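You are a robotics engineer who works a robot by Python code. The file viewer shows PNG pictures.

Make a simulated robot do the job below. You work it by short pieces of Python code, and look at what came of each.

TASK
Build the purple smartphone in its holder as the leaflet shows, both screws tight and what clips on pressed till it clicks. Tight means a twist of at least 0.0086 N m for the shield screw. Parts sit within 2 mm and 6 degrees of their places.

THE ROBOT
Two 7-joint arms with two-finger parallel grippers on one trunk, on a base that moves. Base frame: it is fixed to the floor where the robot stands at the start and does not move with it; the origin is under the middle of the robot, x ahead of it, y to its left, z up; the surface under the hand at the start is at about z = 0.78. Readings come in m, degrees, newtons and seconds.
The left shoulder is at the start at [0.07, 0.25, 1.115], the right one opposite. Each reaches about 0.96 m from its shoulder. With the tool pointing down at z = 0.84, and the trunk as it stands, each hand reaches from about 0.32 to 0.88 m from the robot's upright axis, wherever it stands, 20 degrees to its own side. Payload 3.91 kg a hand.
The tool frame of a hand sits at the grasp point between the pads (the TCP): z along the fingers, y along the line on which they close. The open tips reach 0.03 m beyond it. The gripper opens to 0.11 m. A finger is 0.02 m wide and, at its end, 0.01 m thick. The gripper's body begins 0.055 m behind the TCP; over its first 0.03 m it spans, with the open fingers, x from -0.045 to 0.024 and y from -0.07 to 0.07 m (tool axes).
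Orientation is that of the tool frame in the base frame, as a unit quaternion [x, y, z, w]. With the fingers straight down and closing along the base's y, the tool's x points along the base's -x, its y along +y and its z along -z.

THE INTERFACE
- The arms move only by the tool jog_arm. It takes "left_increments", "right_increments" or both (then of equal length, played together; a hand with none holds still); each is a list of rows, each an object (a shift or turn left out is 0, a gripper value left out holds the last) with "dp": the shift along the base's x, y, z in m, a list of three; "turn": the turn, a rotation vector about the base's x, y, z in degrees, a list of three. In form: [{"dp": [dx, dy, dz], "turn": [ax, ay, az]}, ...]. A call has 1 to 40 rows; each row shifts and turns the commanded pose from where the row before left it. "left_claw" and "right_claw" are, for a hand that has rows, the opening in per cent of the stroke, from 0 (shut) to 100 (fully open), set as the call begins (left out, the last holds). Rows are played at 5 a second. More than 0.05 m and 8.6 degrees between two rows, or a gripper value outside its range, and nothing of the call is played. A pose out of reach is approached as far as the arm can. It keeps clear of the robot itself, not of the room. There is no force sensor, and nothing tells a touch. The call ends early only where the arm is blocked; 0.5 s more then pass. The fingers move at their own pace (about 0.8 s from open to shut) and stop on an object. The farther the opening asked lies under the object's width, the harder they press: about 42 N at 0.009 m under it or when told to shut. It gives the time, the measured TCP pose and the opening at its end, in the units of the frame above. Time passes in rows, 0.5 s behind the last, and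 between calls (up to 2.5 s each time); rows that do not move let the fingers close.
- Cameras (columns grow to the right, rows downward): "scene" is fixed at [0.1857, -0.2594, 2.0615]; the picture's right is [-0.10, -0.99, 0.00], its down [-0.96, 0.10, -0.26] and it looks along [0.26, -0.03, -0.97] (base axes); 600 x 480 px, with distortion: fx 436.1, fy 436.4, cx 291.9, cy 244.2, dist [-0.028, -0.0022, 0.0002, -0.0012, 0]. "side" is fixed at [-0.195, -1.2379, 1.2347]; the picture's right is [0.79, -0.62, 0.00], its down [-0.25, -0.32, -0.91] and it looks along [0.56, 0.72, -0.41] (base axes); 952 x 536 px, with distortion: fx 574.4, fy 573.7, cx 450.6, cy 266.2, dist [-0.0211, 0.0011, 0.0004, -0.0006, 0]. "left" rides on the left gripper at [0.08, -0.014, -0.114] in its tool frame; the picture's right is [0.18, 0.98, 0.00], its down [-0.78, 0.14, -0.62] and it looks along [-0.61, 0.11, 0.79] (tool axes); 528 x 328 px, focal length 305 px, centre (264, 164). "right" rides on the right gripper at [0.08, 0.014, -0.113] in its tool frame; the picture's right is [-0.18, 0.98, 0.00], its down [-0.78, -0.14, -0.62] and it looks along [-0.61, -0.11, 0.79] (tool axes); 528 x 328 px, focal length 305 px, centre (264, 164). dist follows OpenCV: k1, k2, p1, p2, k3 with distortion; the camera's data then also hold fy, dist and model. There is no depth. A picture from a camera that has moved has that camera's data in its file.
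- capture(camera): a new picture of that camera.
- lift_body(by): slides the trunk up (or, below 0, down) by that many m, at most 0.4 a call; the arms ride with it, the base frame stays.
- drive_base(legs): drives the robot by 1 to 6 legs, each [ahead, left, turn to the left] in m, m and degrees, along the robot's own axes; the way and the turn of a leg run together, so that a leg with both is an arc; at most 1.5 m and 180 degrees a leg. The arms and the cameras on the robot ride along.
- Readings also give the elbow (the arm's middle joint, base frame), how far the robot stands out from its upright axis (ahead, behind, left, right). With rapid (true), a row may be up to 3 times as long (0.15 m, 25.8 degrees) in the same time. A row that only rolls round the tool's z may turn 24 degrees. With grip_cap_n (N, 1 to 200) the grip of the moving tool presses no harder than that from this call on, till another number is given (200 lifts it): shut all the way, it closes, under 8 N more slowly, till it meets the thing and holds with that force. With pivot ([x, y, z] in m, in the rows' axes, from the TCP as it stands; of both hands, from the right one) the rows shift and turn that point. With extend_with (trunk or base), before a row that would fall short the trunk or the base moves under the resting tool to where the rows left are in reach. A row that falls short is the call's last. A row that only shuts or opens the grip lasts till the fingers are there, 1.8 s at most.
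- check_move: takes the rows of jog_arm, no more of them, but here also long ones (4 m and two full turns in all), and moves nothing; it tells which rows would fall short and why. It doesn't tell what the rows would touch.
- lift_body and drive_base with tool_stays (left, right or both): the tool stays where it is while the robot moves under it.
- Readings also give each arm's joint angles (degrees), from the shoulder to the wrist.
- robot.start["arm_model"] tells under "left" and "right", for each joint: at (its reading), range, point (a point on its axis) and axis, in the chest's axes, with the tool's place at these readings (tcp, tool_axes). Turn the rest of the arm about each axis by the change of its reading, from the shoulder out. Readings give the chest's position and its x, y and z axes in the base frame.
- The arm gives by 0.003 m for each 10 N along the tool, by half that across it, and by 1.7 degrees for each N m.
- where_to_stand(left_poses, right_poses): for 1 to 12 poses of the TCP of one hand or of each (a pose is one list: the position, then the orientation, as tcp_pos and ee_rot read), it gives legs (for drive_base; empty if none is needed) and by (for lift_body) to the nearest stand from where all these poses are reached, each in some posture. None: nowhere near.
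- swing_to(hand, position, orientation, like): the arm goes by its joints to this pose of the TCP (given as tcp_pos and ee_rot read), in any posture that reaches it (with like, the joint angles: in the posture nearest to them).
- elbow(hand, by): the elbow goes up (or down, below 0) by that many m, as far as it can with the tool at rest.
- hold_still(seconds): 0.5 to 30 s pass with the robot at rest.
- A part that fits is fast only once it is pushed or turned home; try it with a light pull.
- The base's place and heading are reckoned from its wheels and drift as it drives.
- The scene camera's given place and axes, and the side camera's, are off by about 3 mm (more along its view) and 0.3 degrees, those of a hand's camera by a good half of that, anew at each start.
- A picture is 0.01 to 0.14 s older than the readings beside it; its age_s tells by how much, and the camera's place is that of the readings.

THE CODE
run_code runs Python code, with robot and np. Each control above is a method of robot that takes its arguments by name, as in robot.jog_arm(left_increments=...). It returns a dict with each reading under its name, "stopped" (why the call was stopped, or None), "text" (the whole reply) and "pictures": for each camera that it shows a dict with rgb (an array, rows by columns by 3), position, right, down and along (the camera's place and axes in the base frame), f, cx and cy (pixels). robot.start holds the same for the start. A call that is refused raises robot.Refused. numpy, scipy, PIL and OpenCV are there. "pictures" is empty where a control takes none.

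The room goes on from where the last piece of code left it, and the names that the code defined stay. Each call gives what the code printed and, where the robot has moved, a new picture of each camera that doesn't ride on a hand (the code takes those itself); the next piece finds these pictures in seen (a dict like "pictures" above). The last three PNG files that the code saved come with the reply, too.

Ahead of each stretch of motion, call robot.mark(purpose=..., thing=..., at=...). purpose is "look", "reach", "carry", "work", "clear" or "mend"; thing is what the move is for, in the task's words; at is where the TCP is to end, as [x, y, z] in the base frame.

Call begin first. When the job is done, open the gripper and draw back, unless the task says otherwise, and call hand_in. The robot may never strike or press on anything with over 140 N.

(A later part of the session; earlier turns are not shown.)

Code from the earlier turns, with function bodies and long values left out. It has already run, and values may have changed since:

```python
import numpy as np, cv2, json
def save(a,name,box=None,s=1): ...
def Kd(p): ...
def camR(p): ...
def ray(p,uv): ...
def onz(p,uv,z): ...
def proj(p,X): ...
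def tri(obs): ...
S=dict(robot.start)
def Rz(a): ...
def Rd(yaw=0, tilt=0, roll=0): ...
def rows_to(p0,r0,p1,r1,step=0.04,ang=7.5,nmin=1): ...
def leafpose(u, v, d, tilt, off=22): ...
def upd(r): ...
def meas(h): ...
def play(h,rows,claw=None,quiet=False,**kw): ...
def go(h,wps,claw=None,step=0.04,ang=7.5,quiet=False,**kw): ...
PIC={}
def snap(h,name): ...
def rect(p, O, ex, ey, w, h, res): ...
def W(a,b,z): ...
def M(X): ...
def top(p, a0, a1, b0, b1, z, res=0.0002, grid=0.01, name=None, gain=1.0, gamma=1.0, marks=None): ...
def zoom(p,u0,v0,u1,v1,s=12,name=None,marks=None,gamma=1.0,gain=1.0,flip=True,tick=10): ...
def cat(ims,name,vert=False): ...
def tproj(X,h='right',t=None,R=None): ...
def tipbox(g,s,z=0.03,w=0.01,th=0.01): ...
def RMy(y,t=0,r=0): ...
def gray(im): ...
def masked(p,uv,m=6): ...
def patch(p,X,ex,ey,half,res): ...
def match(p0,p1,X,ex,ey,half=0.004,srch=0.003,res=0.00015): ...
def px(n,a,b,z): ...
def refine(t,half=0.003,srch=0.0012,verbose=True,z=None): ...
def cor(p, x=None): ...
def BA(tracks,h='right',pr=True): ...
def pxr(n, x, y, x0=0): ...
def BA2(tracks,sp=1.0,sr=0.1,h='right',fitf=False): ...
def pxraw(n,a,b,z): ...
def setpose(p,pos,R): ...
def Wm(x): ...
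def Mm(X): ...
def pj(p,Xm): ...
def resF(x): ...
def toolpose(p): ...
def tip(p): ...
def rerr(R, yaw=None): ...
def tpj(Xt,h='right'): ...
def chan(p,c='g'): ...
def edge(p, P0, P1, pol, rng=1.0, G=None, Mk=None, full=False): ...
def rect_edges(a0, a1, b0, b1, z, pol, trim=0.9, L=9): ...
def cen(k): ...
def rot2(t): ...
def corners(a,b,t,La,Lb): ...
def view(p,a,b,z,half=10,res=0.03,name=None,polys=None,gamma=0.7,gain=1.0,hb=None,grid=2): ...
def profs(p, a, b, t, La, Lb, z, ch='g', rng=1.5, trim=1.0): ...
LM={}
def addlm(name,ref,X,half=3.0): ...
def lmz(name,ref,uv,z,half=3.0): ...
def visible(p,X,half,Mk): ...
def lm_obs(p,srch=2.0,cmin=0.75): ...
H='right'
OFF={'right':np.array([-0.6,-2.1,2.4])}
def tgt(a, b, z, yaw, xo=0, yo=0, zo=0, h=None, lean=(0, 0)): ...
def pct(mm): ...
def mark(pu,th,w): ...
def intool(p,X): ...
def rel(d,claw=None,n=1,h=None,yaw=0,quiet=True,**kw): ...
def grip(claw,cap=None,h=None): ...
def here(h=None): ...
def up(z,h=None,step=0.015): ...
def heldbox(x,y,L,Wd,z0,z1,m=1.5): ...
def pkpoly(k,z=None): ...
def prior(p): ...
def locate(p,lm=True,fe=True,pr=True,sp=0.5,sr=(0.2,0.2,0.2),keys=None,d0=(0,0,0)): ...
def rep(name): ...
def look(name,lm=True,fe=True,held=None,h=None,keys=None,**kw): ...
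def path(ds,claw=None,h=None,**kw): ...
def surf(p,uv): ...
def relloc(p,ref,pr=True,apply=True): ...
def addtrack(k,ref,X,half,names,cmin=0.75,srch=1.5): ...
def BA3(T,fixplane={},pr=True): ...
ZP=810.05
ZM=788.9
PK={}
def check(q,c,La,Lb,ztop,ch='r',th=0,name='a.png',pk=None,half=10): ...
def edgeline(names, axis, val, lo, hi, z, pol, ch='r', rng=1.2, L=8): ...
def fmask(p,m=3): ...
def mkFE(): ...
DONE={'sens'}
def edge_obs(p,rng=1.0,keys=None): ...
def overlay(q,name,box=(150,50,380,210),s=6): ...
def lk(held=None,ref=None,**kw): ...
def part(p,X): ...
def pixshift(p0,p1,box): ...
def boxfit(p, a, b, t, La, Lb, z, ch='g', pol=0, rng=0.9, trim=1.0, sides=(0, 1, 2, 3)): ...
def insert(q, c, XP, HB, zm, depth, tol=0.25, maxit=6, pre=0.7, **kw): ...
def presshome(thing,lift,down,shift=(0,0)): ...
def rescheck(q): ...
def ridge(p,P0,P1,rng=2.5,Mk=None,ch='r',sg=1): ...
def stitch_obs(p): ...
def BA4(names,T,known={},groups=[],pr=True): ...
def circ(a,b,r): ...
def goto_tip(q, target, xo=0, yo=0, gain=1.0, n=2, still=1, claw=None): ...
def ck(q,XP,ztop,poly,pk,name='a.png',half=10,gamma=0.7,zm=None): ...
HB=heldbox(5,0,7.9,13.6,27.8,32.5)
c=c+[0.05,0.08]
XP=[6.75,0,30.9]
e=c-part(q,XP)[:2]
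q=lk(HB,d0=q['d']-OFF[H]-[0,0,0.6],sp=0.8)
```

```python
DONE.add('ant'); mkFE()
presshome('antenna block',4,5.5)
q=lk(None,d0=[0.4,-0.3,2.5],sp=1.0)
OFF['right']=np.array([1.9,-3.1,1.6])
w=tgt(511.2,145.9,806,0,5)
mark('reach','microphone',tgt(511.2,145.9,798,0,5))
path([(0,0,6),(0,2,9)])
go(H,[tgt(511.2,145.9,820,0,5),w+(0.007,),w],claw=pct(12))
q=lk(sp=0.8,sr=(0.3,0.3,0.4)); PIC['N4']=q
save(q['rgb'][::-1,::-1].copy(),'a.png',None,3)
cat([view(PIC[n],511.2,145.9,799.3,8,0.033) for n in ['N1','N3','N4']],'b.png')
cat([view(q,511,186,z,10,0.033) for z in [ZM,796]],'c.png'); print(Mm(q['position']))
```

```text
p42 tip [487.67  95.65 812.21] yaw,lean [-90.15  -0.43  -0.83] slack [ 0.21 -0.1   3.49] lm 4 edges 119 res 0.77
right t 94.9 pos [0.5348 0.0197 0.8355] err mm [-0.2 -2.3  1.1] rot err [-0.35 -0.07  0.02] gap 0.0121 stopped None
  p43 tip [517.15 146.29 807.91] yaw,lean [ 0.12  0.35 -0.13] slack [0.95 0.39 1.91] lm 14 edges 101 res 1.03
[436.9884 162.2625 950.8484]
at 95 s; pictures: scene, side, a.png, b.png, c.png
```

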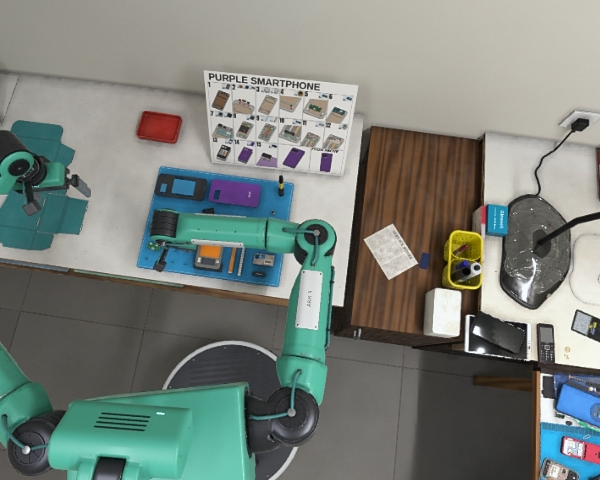

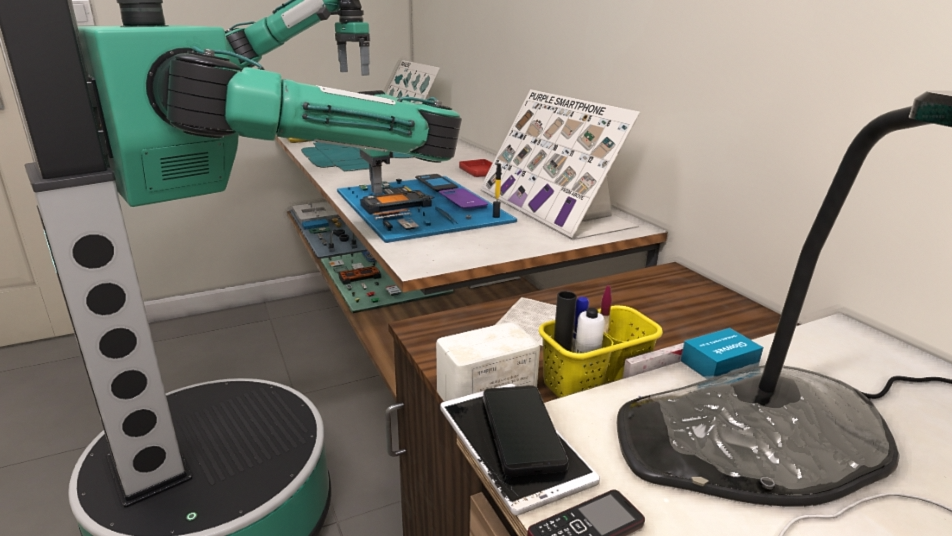

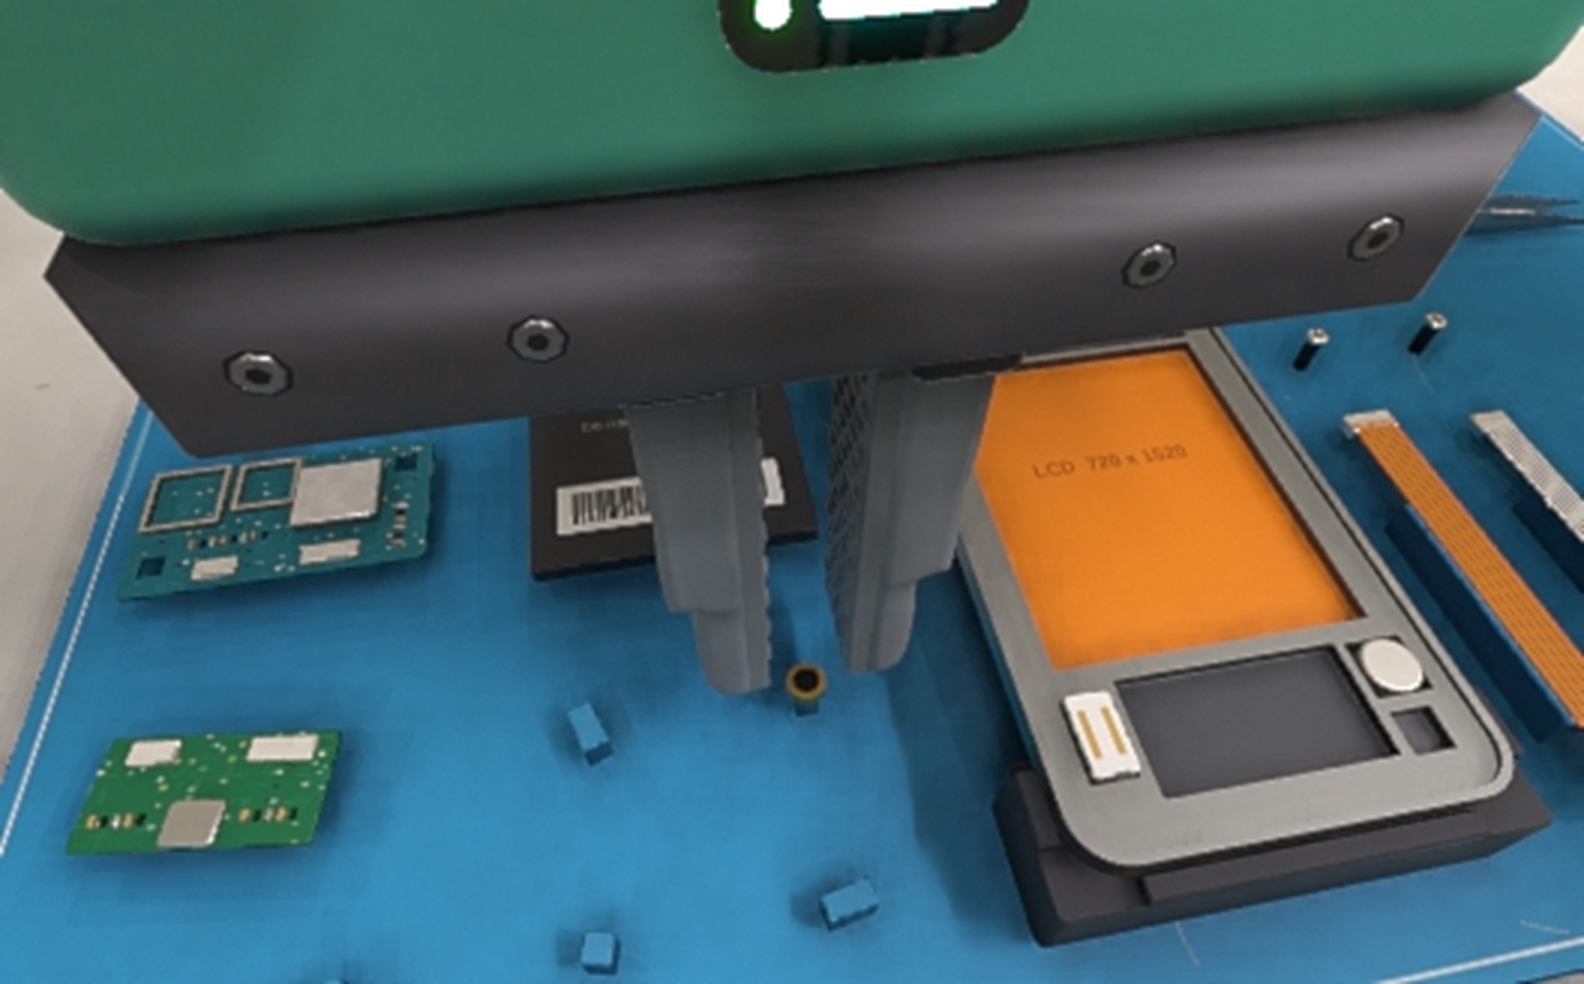

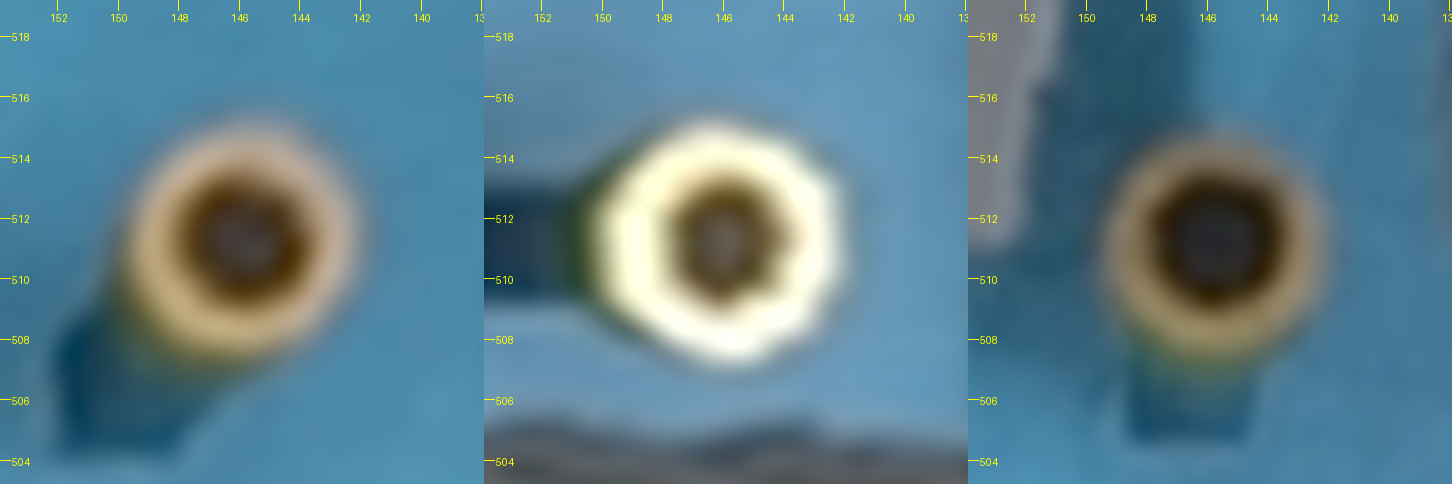

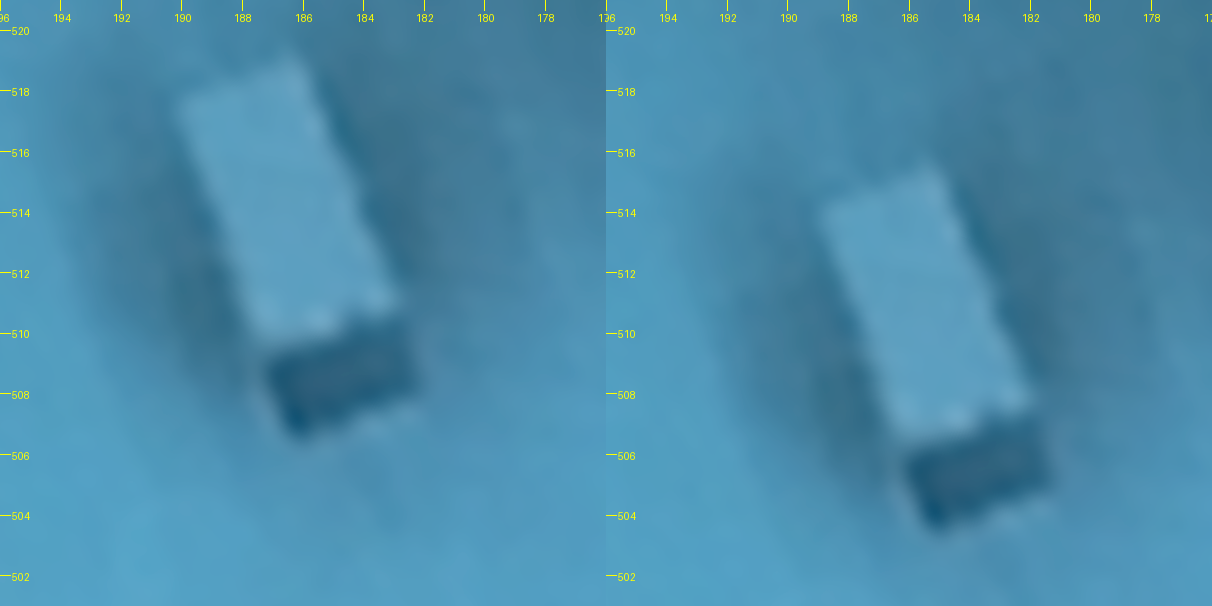

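```python
q=PIC['N4']; rescheck(q); print([(k,(r*0.3).round(2).tolist()) for (k,*_),r in zip(q['lo'],q['res'][:2*len(q['lo'])].reshape(-1,2))])
for kw in [dict(fe=False),dict(lm=False),dict(fe=False,d0=(1,0.4,1.9)),dict(lm=False,d0=(1,0.4,1.9))]:
    p=dict(q); locate(p,sp=1.0,sr=(0.3,0.3,0.4),**kw); print(kw,tip(p).round(2))
    if 'lm' in kw: rescheck(p)
print('reading',tip(cor(q)).round(2))
for n in ['p12','p14','p19','N1','N2','p22','p23','p24','p29','p31','N3','p33','p34','p35','p39','p41','p42','N4']:
    p=PIC[n]; cm=Mm(p['cmd'][0]+p['cmd'][1].apply([0,0,0.03])); print(n,'vis',(tip(p)-cm).round(1),'camread',(tip(cor(p))-cm).round(1),'tcpread',(Mm(p['tcp']+p['R'].apply([0,0,0.03]))-cm).round(1),'lean vis',rerr(toolpose(p)[1])[1:].round(2),'read',rerr(p['R'])[1:].round(2))
```

```text
{('bat', (0, -1)): (-0.15, 15), ('bat', (-1, 0)): (-0.09, 12), ('bat', (0, 1)): (-0.08, 8), ('chg', (1, 0)): (-0.06, 8), ('chg', (0, -1)): (-0.08, 4), ('chg', (-1, 0)): (0.16, 8), ('chg', (0, 1)): (0.31, 4), ('mic', (1, 0)): (-0.1, 2), ('mic', (0, -1)): (0.02, 2), ('mic', (-1, 0)): (0.37, 2), ('mic', (0, 1)): (0.0, 2), ('rim', (0, -1)): (0.13, 16), ('rim', (-1, 0)): (-0.05, 10), ('rim', (0, 1)): (-0.02, 8)}
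[('scr3', [0.74, -0.36]), ('lcd', [0.14, 0.28]), ('cusb', [-0.11, -0.62]), ('cc1', [-0.12, -0.19]), ('cc2', [-0.12, -0.53]), ('cres', [0.12, -0.2]), ('mhole', [0.03, -0.25]), ('mc1', [0.12, 0.29]), ('ms1', [0.04, 0.09]), ('mres', [0.26, 0.26]), ('mcan', [-0.03, 0.68]), ('bbar', [0.27, 0.01]), ('post2', [0.28, 0.5]), ('mic', [0.09, -0.17])]
 located: shift [0.76 0.24 2.29] rot [-0.03  0.18  0.1 ] sd [0.09 0.15 0.16] lm ['scr3', 'lcd', 'cusb', 'cc1', 'cc2', 'cres', 'mhole', 'mc1', 'mres', 'mcan', 'bbar', 'post2', 'mic'] edges 0 med res 0.81
{'fe': False} [516.96 146.14 808.29]
 located: shift [0.89 0.43 2.03] rot [-0.09 -0.45  0.17] sd [0.09 0.09 0.27] lm [] edges 100 med res 1.12
{'lm': False} [517.09 146.33 808.03]
{('bat', (0, -1)): (-0.15, 15), ('bat', (-1, 0)): (-0.11, 12), ('bat', (0, 1)): (-0.08, 8), ('chg', (1, 0)): (-0.05, 8), ('chg', (0, -1)): (-0.09, 4), ('chg', (-1, 0)): (0.16, 8), ('chg', (0, 1)): (0.3, 4), ('mic', (1, 0)): (-0.08, 2), ('mic', (0, -1)): (-0.0, 2), ('mic', (-1, 0)): (0.29, 1), ('mic', (0, 1)): (0.02, 2), ('rim', (0, -1)): (0.13, 16), ('rim', (-1, 0)): (-0.04, 10), ('rim', (0, 1)): (-0.02, 8)}
 located: shift [0.79 0.26 2.27] rot [-0.05  0.14  0.11] sd [0.09 0.15 0.16] lm ['scr3', 'lcd', 'cusb', 'cc1', 'cc2', 'cres', 'mhole', 'mc1', 'mres', 'mcan', 'bbar', 'post2', 'mic'] edges 0 med res 0.81
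{'fe': False, 'd0': (1, 0.4, 1.9)} [516.99 146.16 808.27]
 located: shift [0.88 0.44 2.05] rot [-0.08 -0.46  0.18] sd [0.09 0.09 0.26] lm [] edges 101 med res 1.13
{'lm': False, 'd0': (1, 0.4, 1.9)} [517.08 146.34 808.05]
{('bat', (0, -1)): (-0.15, 15), ('bat', (-1, 0)): (-0.12, 12), ('bat', (0, 1)): (-0.08, 8), ('chg', (1, 0)): (-0.05, 8), ('chg', (0, -1)): (-0.09, 4), ('chg', (-1, 0)): (0.16, 8), ('chg', (0, 1)): (0.3, 4), ('mic', (1, 0)): (-0.08, 2), ('mic', (0, -1)): (-0.0, 2), ('mic', (-1, 0)): (0.35, 2), ('mic', (0, 1)): (0.02, 2), ('rim', (0, -1)): (0.13, 16), ('rim', (-1, 0)): (-0.04, 10), ('rim', (0, 1)): (-0.02, 8)}
reading [517.12 145.92 805.79]
p12 vis [ 0.7 -3.2  1.6] camread [-0.2 -1.7  0.5] tcpread [ 1.  -2.7  0.4] lean vis [-0.12 -0.52] read [-0.24 -0.25]
p14 vis [ 1.2 -3.   2.2] camread [ 0.2 -2.3  1.2] tcpread [-0.6 -3.3  1.2] lean vis [-0.3 -0.1] read [ 0.13 -0.1 ]
p19 vis [ 2.4 -2.7  2.2] camread [ 2.5 -1.9  3.4] tcpread [ 2.  -2.9  1.9] lean vis [-0.43 -0.12] read [ 0.03 -0.23]
N1 vis [ 1.5 -1.6  1.2] camread [ 1.  -2.5  1.6] tcpread [-0.6 -2.6  1. ] lean vis [-0.01 -0.54] read [-0.05 -0.58]
N2 vis [ 1.9 -3.5  2. ] camread [-0.2 -3.1  2.7] tcpread [ 0.9 -2.4  0.5] lean vis [-0.27 -0.05] read [-0.41  0.03]
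p22 vis [ 1.2 -2.8  1.8] camread [ 0.7 -3.   1.8] tcpread [-0.6 -0.8  0.8] lean vis [-0.06 -0.06] read [-0.32 -0.04]
p23 vis [ 1.7 -2.7  1.7] camread [ 2.2 -2.6  1.8] tcpread [ 2.6 -1.8  0.4] lean vis [-0.18 -0.05] read [-0.39 -0.13]
p24 vis [ 1.7 -3.4  1.7] camread [ 0.9 -3.2  2. ] tcpread [ 0.1 -3.2  1.1] lean vis [-0.51 -0.21] read [-0.41  0.03]
p29 vis [ 1.5 -2.8  1.9] camread [ 2.2 -2.9  2.5] tcpread [-0.2 -1.6  2.6] lean vis [-0.42 -0.33] read [-0.39 -0.13]
p31 vis [ 1.1 -2.1  1.4] camread [ 0.6 -1.9  2.4] tcpread [ 0.  -1.   0.9] lean vis [-0.25 -0.38] read [-0.14 -0.18]
N3 vis [ 1.9 -2.5  1.1] camread [ 1.6 -2.3  1.3] tcpread [-0.5 -2.4  0.4] lean vis [ 0.02 -0.4 ] read [-0.02 -0.26]
p33 vis [ 1.8 -2.9  1.1] camread [ 1.7 -2.8  1.3] tcpread [ 1.1 -2.5  1. ] lean vis [-0.11 -0.42] read [-0.26 -0.25]
p34 vis [ 2.2 -3.5  1.7] camread [ 0.6 -2.6  1.4] tcpread [ 0.4 -2.7  1.3] lean vis [ 0.16 -0.28] read [-0.1 -0.2]
p35 vis [ 2.3 -3.3  1.4] camread [ 0.1 -3.1  1.7] tcpread [ 1.6 -2.5  0.7] lean vis [-0.12 -0.78] read [-0.07 -0.09]
p39 vis [ 1.8 -3.3  2.1] camread [ 1.7 -2.3  2.5] tcpread [ 0.7 -2.3  1.1] lean vis [-0.08 -0.78] read [-0.07 -0.09]
p41 vis [ 2.  -3.6  1.4] camread [ 0.4 -2.1  1.9] tcpread [ 2.2 -2.1  1.1] lean vis [-0.15 -0.92] read [-0.07 -0.09]
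p42 vis [ 1.8 -3.1  5.2] camread [ 0.8 -2.6  5.6] tcpread [-0.1 -1.8  4.1] lean vis [-0.43 -0.83] read [-0.14 -0.18]
N4 vis [ 2.9 -2.7  3.5] camread [ 2.8 -3.1  1.4] tcpread [ 0.4 -2.5  1.1] lean vis [ 0.35 -0.13] read [ 0.16 -0.33]
at 95 s; pictures: none, as the robot has not moved
```

```python
q=lk(sp=1.0,sr=(0.3,0.3,0.4),d0=(0.8,0.3,1)); print(q['age_s'],PIC['N4']['age_s'],tip(cor(q)).round(2))
print(cv2.phaseCorrelate(gray(PIC['N4']['rgb'])[30:150,380:500],gray(q['rgb'])[30:150,380:500]),cv2.phaseCorrelate(gray(PIC['N4']['rgb'])[30:150,20:200],gray(q['rgb'])[30:150,20:200]))
print(S['text'])
```

```text
p44 tip [517.15 146.29 807.91] yaw,lean [ 0.12  0.35 -0.13] slack [0.95 0.39 1.91] lm 14 edges 101 res 1.01
0.104 0.104 [517.12 145.92 805.79]
((0.026022574163647505, -0.019823933906742752), 0.9939708124929004) ((0.010334232807238664, -0.006400764256014213), 0.9914868238237169)
clock: 94.9
left_tcp_pos: [0.6187, 0.2503, 1.1108]
left_ee_rot: [0.001, 1.0, 0.0, -0.001]
left_finger_gap: 0.1102
left_joint angles: [93.4, 40.1, -66.6, 89.5, 92.5, -115.5, 50.5]
left_elbow: [0.3865, 0.4946, 1.1411]
right_tcp_pos: [0.5348, 0.0197, 0.8355]
right_ee_rot: [0.12, 0.993, -0.003, 0.001]
right_finger_gap: 0.0121
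right_joint angles: [76.6, 16.1, -87.0, 97.0, -103.3, 91.0, -85.7]
right_elbow: [0.45, -0.3422, 1.0275]
right joints allow a turn about the tool's z of: [270.0, -80.0]
trunk travel left (down, up): [-0.55, 0.39]
robot x, y, heading: [-0.0026, -0.0034, -0.0]
stands out: [0.677, 0.29, 0.579, 0.403]
chest position: [0.0048, 0.001, 1.1151]
chest axes: [[1.0, 0.0, -0.0045], [0.0, 1.0, -0.0009], [0.0045, 0.0009, 1.0]]
at 95 s; pictures: none, as the robot has not moved
```

```python
upd(robot.hold_still(seconds=0.5))
q=lk(sp=1.0,sr=(0.3,0.3,0.4),d0=(0.8,0.3,1)); print(q['age_s'],tip(cor(q)).round(2),S['right_tcp_pos'])
print(cv2.phaseCorrelate(gray(PIC['N4']['rgb'])[30:150,380:500],gray(q['rgb'])[30:150,380:500]),cv2.phaseCorrelate(gray(PIC['N4']['rgb'])[30:150,20:200],gray(q['rgb'])[30:150,20:200]))
```

```text
p45 tip [517.15 146.18 806.55] yaw,lean [ 0.05  0.41 -0.12] slack [0.95 0.28 0.55] lm 12 edges 101 res 1.11
0.114 [517.34 145.82 805.95] [0.535, 0.0196, 0.8356]
((1.511765701613328, 0.8786342084094017), 0.9084617108768887) ((-0.938699747425062, 1.3158720956739458), 0.9563495779037475)
at 95 s; pictures: scene, side
```

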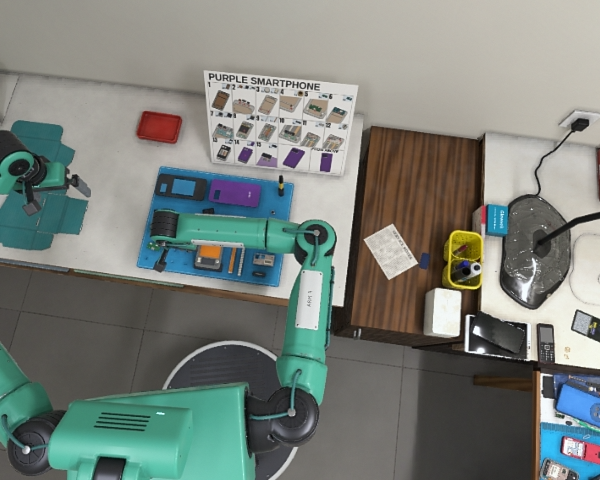

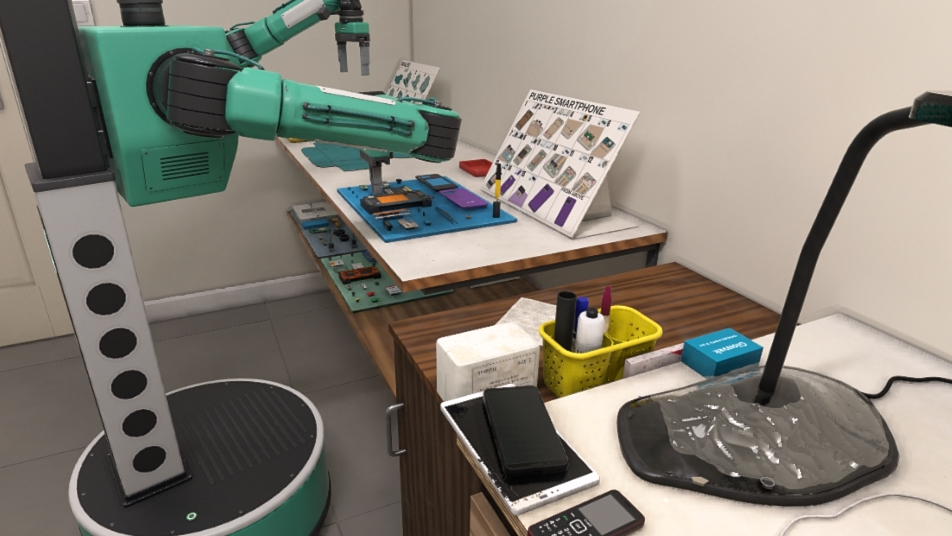

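```python
def lks(*a,**k):
    upd(robot.hold_still(seconds=0.5)); return lk(*a,**k)
PK['mic']=[475.95,483.33,46.4,53.7]; PK['chg']=[476.35,496.8,55.85,96.0]; mkFE()
MC=[511.25,145.8]; LM.pop('mic')
goto_tip(q,MC+[798.1],5,gain=1.0,n=3,still=0)
q=lks(sp=0.8,sr=(0.3,0.3,0.4),d0=q['d']-OFF[H]); print(intool(q,MC+[799.1]))
cat([zoom(q,230,85,290,135,12,None,gamma=0.7),view(q,*MC,799.1,9,0.03,polys=[circ(*MC,3.4)])],'a.png')
```

```text
p46 tip [516.84 145.56 798.88] yaw,lean [ 0.06  0.45 -0.07] slack [1.53 0.03 1.3 ] lm 10 edges 97 res 0.8
[ 5.5861  0.2464 29.7384]
at 97 s; pictures: scene, side, a.png
```

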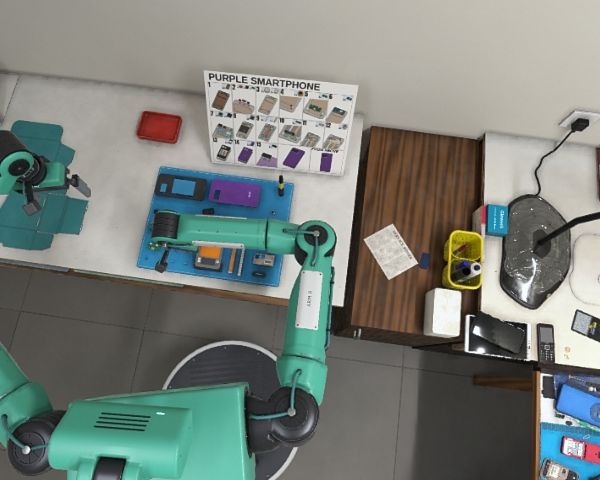

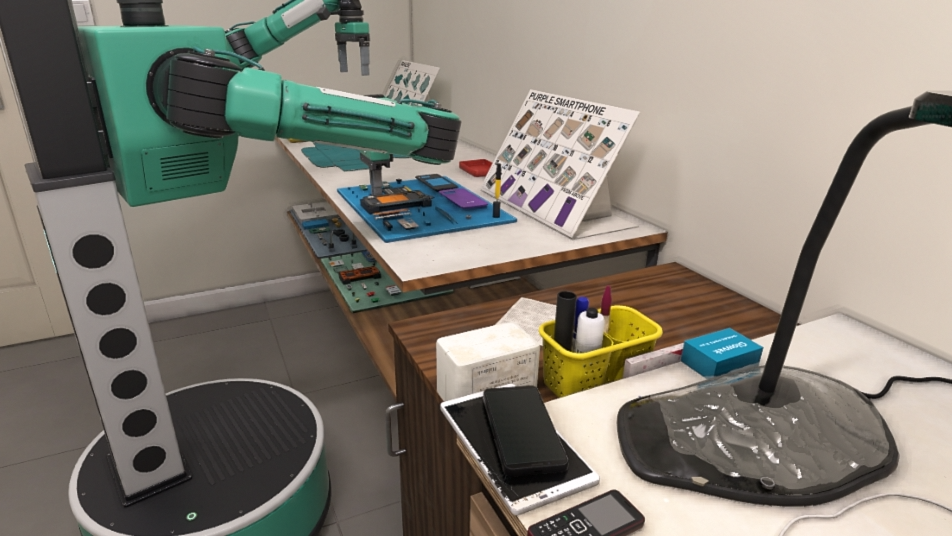

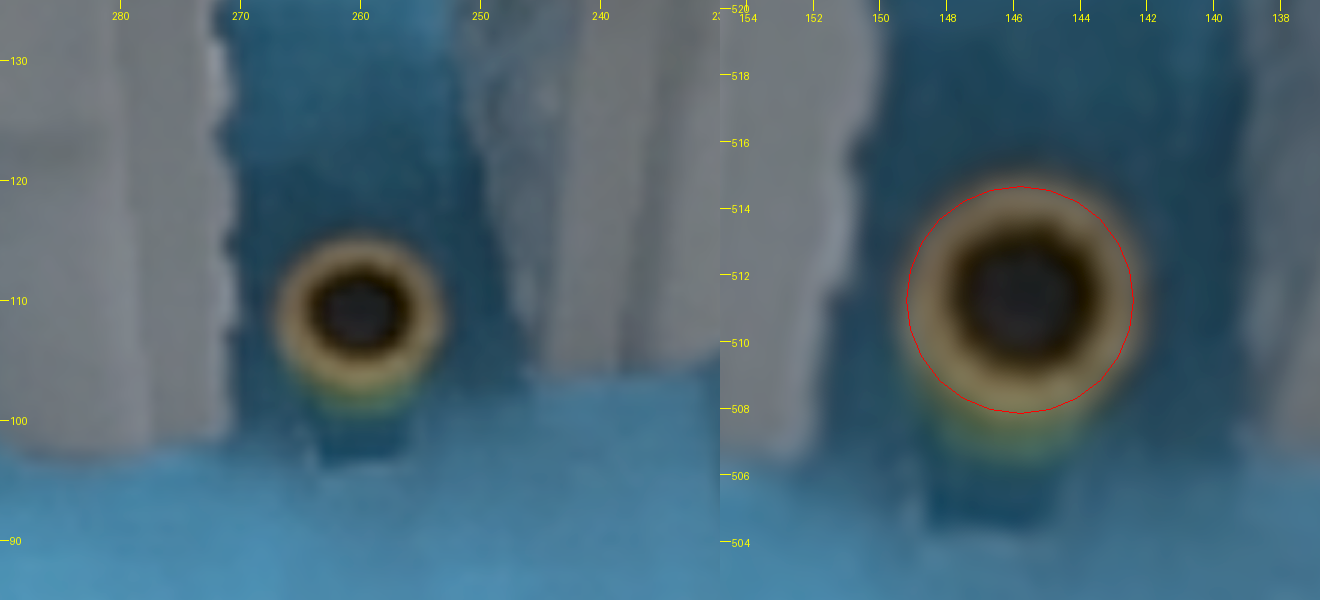

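```python
path([(-0.3,0.1,-1.0)])
grip(0,4)
HB=heldbox(5.4,0,7,7,28.5,31.3)
q=lk(HB,sp=0.8,sr=(0.3,0.3,0.4),d0=q['d']-OFF[H]); x_=intool(q,[511.3,145.75,799.3]); print(x_)
t=part(q,[x_[0],0,x_[2]])
cat([zoom(q,230,85,290,135,12,None,gamma=0.7),view(q,t[0],t[1],799.3,9,0.03,polys=[circ(t[0],t[1],3.5)])],'a.png')
```

```text
gap 0.0058 t 98.0
  p47 tip [516.33 145.88 797.11] yaw,lean [ 0.06  0.37 -0.22] slack [1.33 0.25 0.52] lm 10 edges 99 res 0.83
[ 5.02   -0.1336 27.7761]
at 98 s; pictures: scene, side, a.png
```

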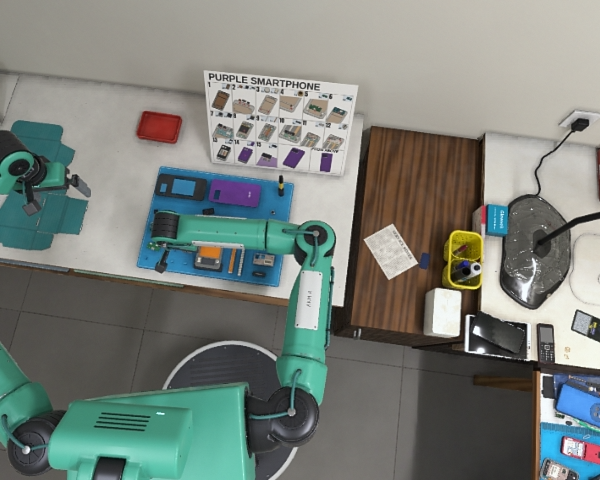

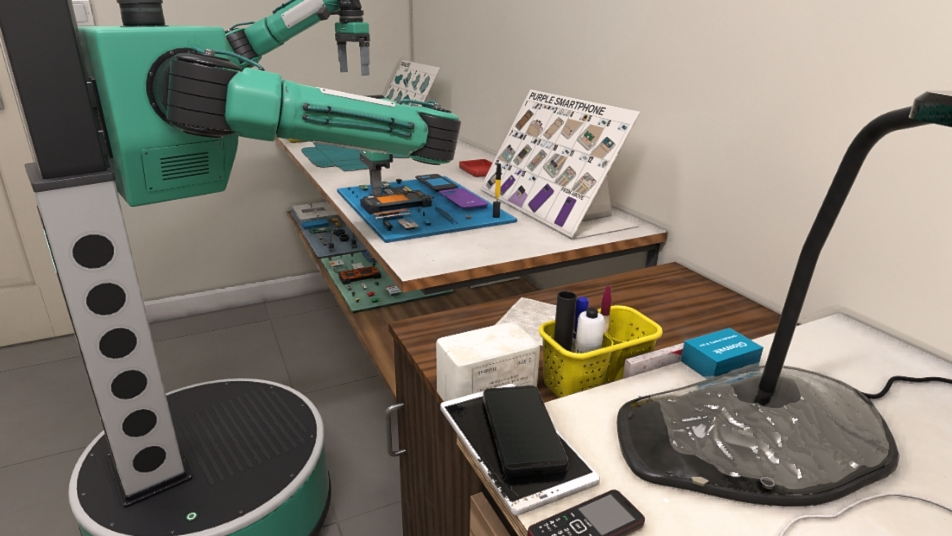

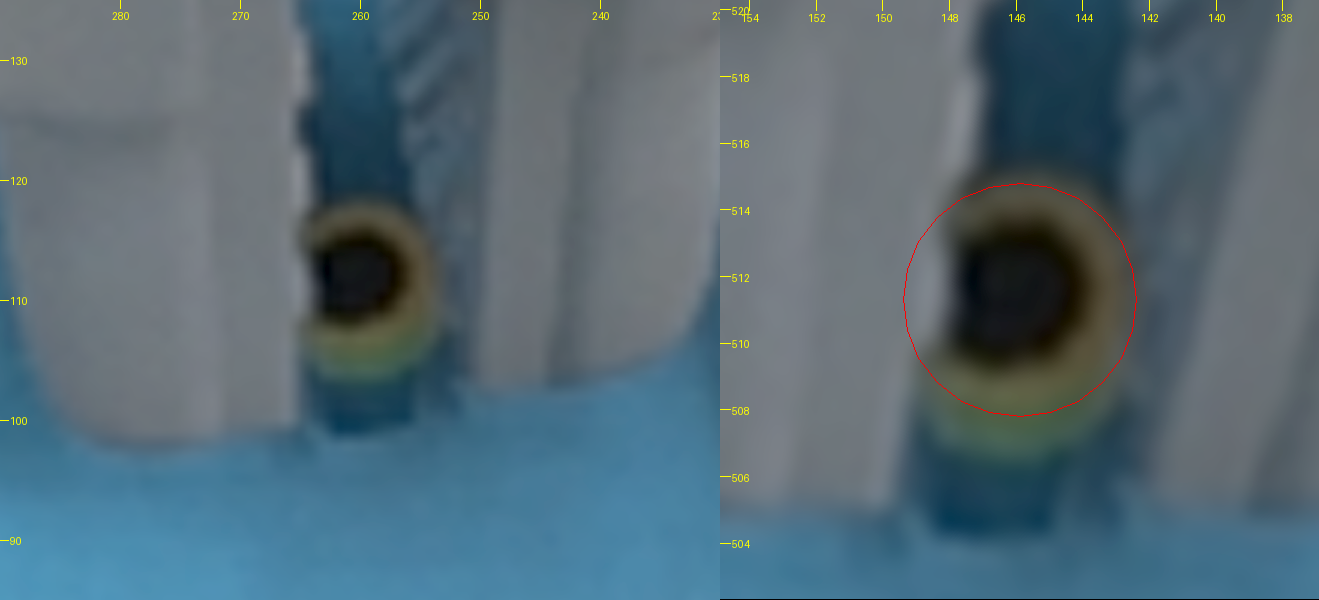

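```python
c=cen('mic'); XP=[4.85,0.1,30.55]
OFF['right']=np.array([2.9,-2.9,2.0])
w=tgt(c[0],c[1],812.2,0,XP[0],XP[1])
mark('carry','microphone',w)
go(H,[up(810,step=0.007),tgt(505,132,821,0,XP[0]),tgt(c[0],c[1]+3,820,0,XP[0]),w+(0.004,)])
q=lks(HB,sp=0.8); e=c-part(q,XP)[:2]; print('err',e.round(2),'bottom',(part(q,XP)[2]-ZP).round(2),pixshift(PIC['p47'],q,(255,104,265,118))); rescheck(q)
ck(q,XP,27.8,lambda a,b:circ(a,b,3.4),'mic',half=9); overlay(q,'b.png',(170,50,400,200),6)
```

```text
right t 100.3 pos [ 0.4801 -0.0669  0.8401] err mm [-0.2 -3.3 -0.1] rot err [-0.47 -0.06 -0.21] gap 0.0061 stopped None
  p48 tip [485.08  49.5  812.04] yaw,lean [ 0.05  0.07 -0.02] slack [ 0.59 -0.45 -0.16] lm 8 edges 52 res 0.82
err [-0.59  0.45] bottom 1.43 (np.float64(0.125), np.float64(0.0), 0.92)
{('bat', (-1, 0)): (-0.06, 7), ('bat', (0, 1)): (0.11, 9), ('chg', (1, 0)): (-0.18, 5), ('chg', (-1, 0)): (0.08, 6), ('chg', (0, 1)): (0.02, 4), ('rim', (-1, 0)): (-0.06, 10), ('rim', (0, 1)): (-0.06, 11)}
at 101 s; pictures: scene, side, a.png, b.png
```

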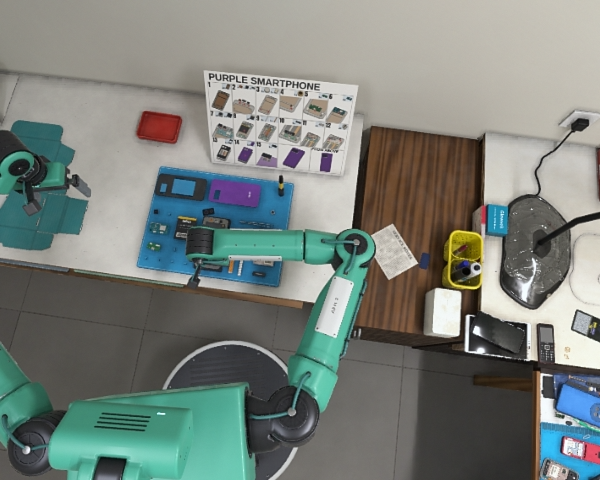

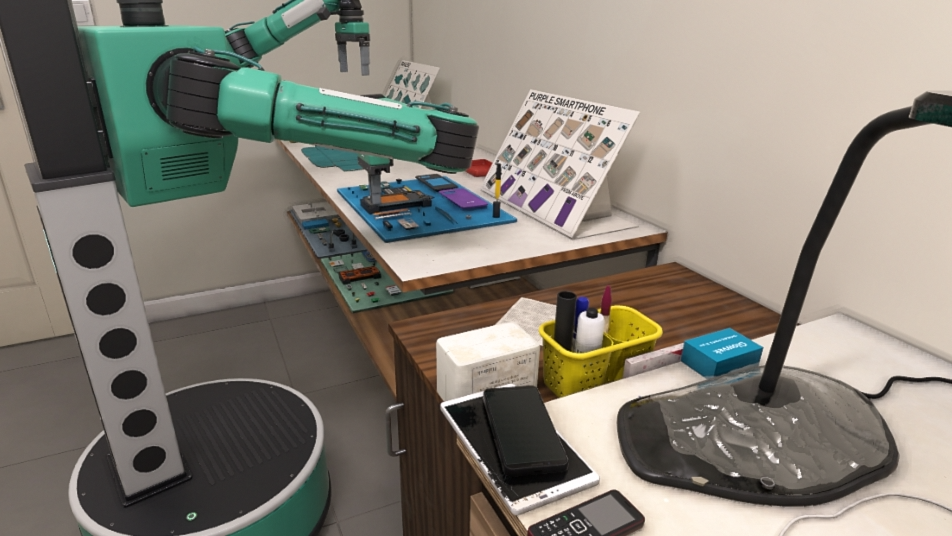

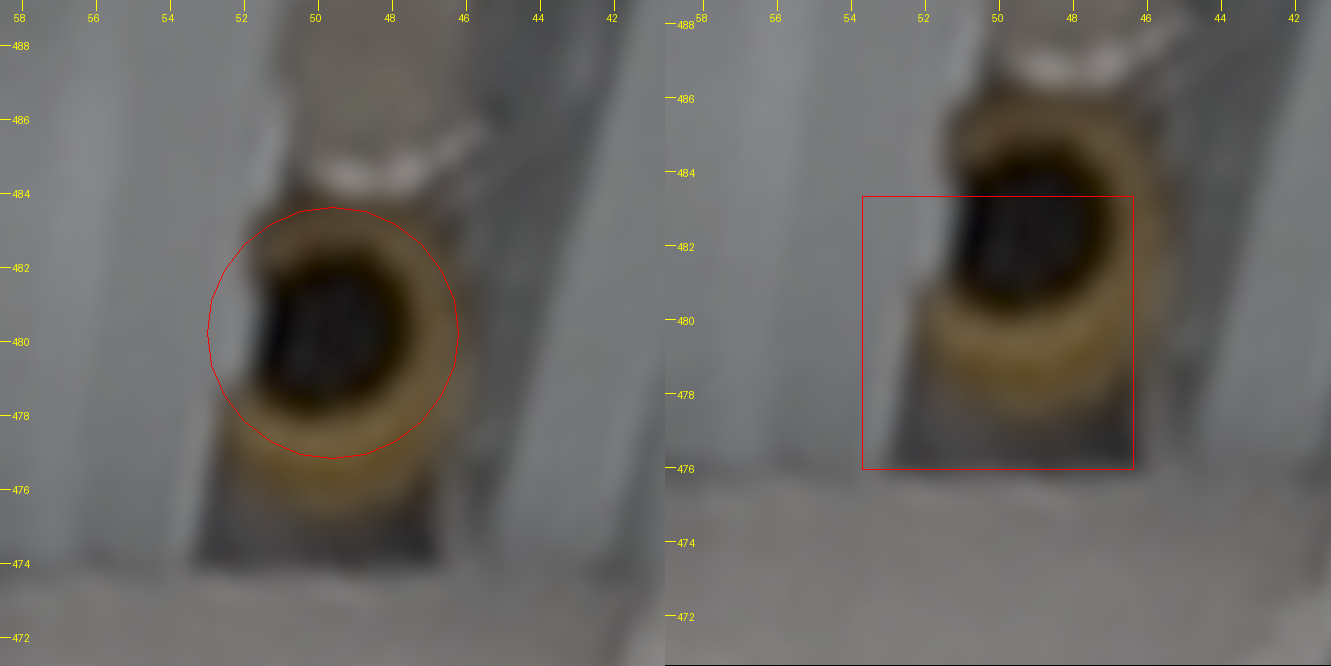

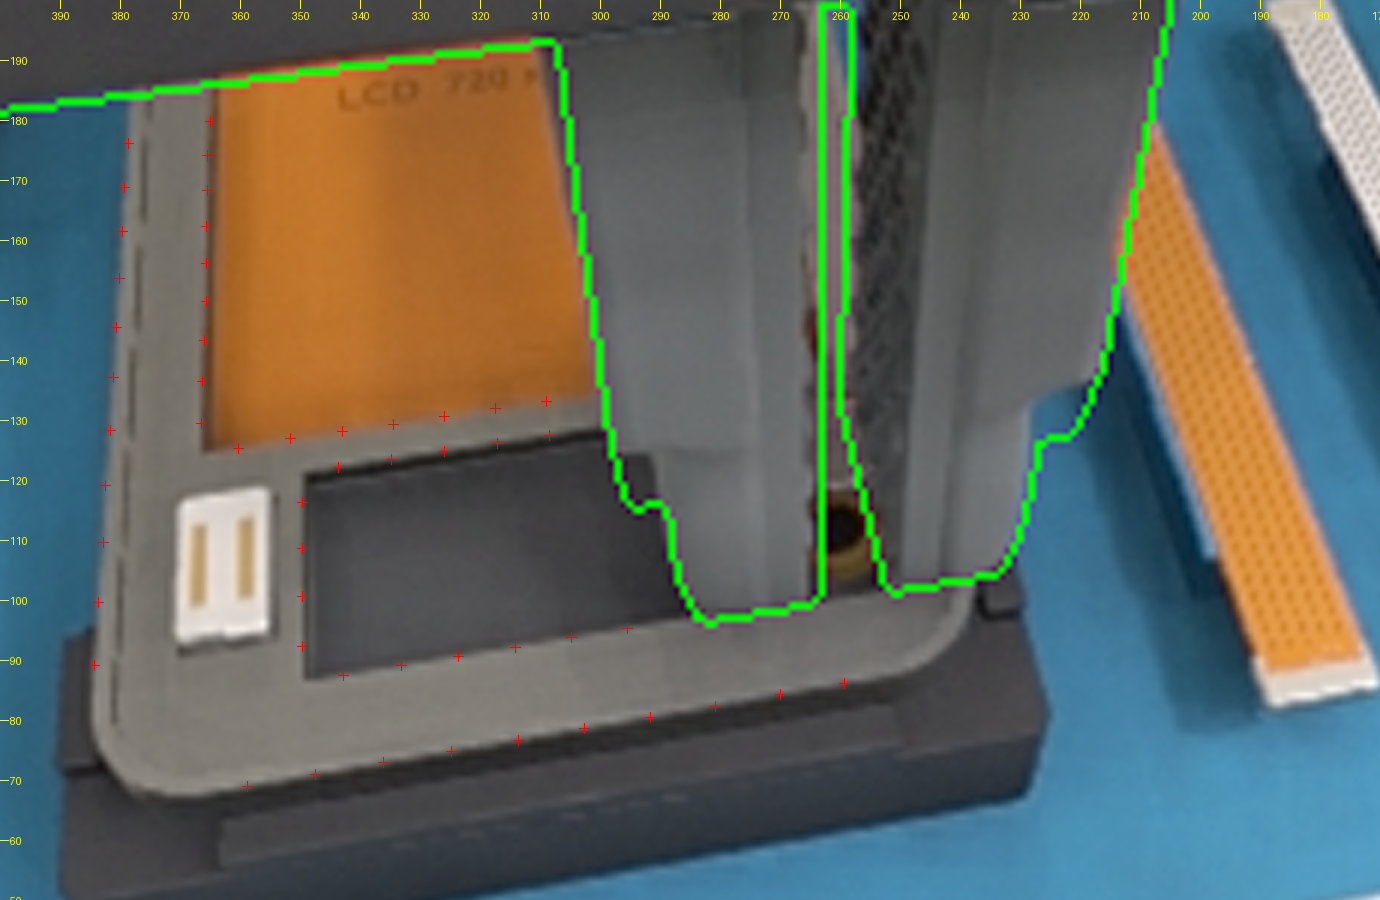

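```python
for i in range(4):
    path([(e[0],e[1],-0.6 if i==0 else 0),(0,0,-0.3 if i==0 else 0)])
    q=lks(HB,d0=q['d']-OFF[H],sp=0.8); e=c-part(q,XP)[:2]; print('err',e.round(2),'bottom',(part(q,XP)[2]-ZP).round(2))
    if np.abs(e).max()<0.2: break
if np.abs(e).max()<0.2:
    mark('clear','microphone',up(814))
    grip(pct(9.8))
    q=lk(HB,d0=q['d']-OFF[H],sp=0.8)
cat([view(q,c[0],c[1],ZP,9,0.027,polys=[pkpoly('mic')[:,:2]],gamma=0.6),zoom(q,235,88,290,135,14,gamma=0.6)],'a.png')
```

```text
p49 tip [484.69  50.15 811.8 ] yaw,lean [0.11 0.01 0.05] slack [ 0.79 -0.25  0.5 ] lm 7 edges 52 res 0.72
err [-0.2  -0.19] bottom 1.2
  p50 tip [484.68  50.14 811.82] yaw,lean [ 0.12 -0.02  0.06] slack [ 0.97 -0.07  0.52] lm 7 edges 52 res 0.76
err [-0.18 -0.18] bottom 1.22
 gap 0.0092 t 103.7
  p51 tip [484.1   49.69 812.16] yaw,lean [ 0.08 -0.1   0.28] slack [ 0.39 -0.52  0.86] lm 8 edges 53 res 0.73
at 104 s; pictures: scene, side, a.png
```

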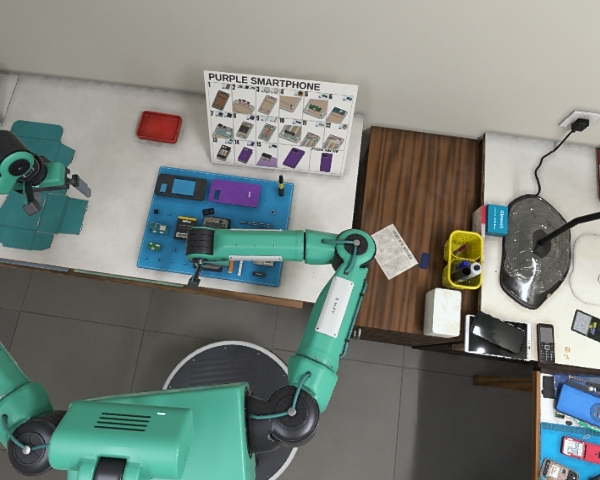

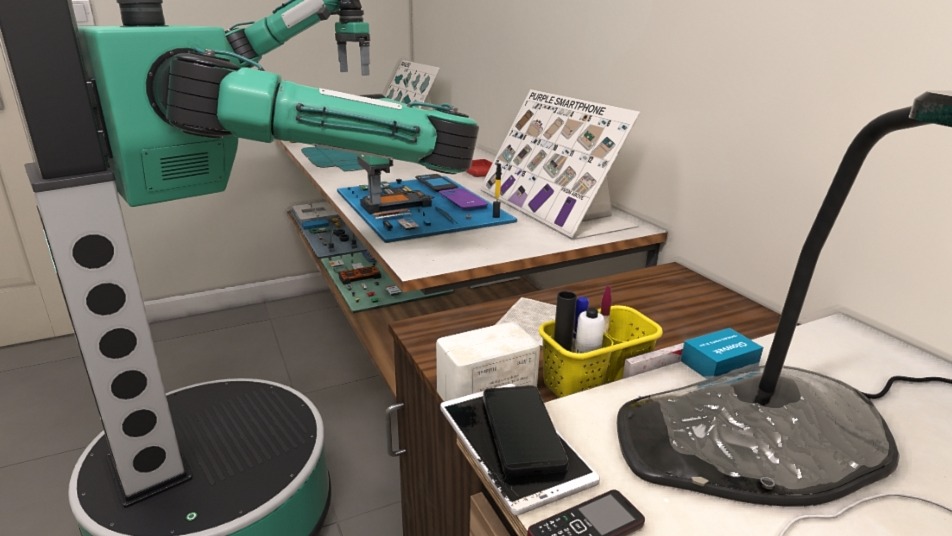

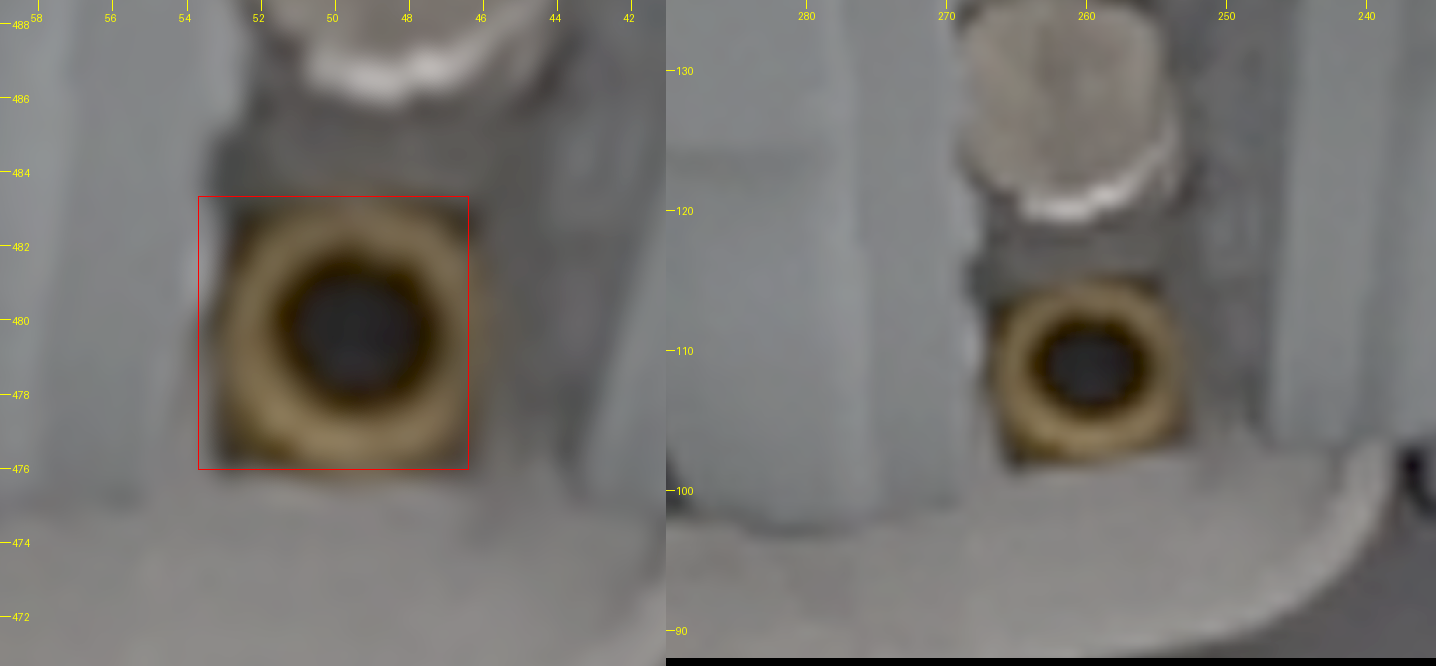

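```python
DONE.add('mic'); mkFE()
OFF['right']=np.array([3.4,-3.2,2.2])
w=tgt(477.8,53.5,807.6,0,10,lean=(6,0))
print(rerr(w[1]))
mark('work','microphone',w)
path([(0,0,2.5)])
go(H,[tgt(477.8,53.5,813,0,10,lean=(6,0)),tgt(477.8,53.5,813,0,10,lean=(6,0)),w+(0.002,)],claw=0)
q=lk(None,d0=[0,0,2.5],sp=1.0); print(part(q,[10,0,30]))
N4=PIC['p45']
cb=(509.9,249.9,-7.3)
for n in ['p45','N2','N1']:
    print(n); boxfit(PIC[n],*cb,19.6,39.4,797.4,'b',1,1.2,2)
cat([view(PIC[n],cb[0],cb[1],797.4,14,0.04,hb=24,polys=[corners(*cb,19.6,39.4)]) for n in ['p45','N2']],'a.png',True)
```

```text
[0.    5.989 0.   ]
right t 105.4 pos [ 0.4825 -0.0629  0.8394] err mm [ 1.7 -3.2  3.1] rot err [-0.1  -0.23 -0.13] gap 0.0 stopped None
  p52 tip [487.85  53.64 811.94] yaw,lean [0.18 6.02 0.36] slack [0.11 0.14 3.3 ] lm 9 edges 56 res 0.86
[477.9085  53.6195 810.8916]
p45
   +a off 0.47 turn -7.0 n 11 sd 0.36
   -b off 0.06 turn -5.2 n 5 sd 0.44
   -a off 0.16 turn -8.0 n 11 sd 0.22
   +b off -0.89 turn -8.5 n 4 sd 0.08
N2
   +a off 0.43 turn -8.1 n 11 sd 0.41
   -b off -0.11 turn -8.0 n 5 sd 0.16
   -a off 0.04 turn -6.9 n 11 sd 0.44
N1
   +a off 0.58 turn -7.3 n 10 sd 0.53
   -b off 0.41 turn -11.8 n 4 sd 0.46
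   -a off 0.22 turn -7.7 n 10 sd 0.33
   +b off -0.38 turn -9.5 n 4 sd 0.18
at 106 s; pictures: scene, side, a.png
```

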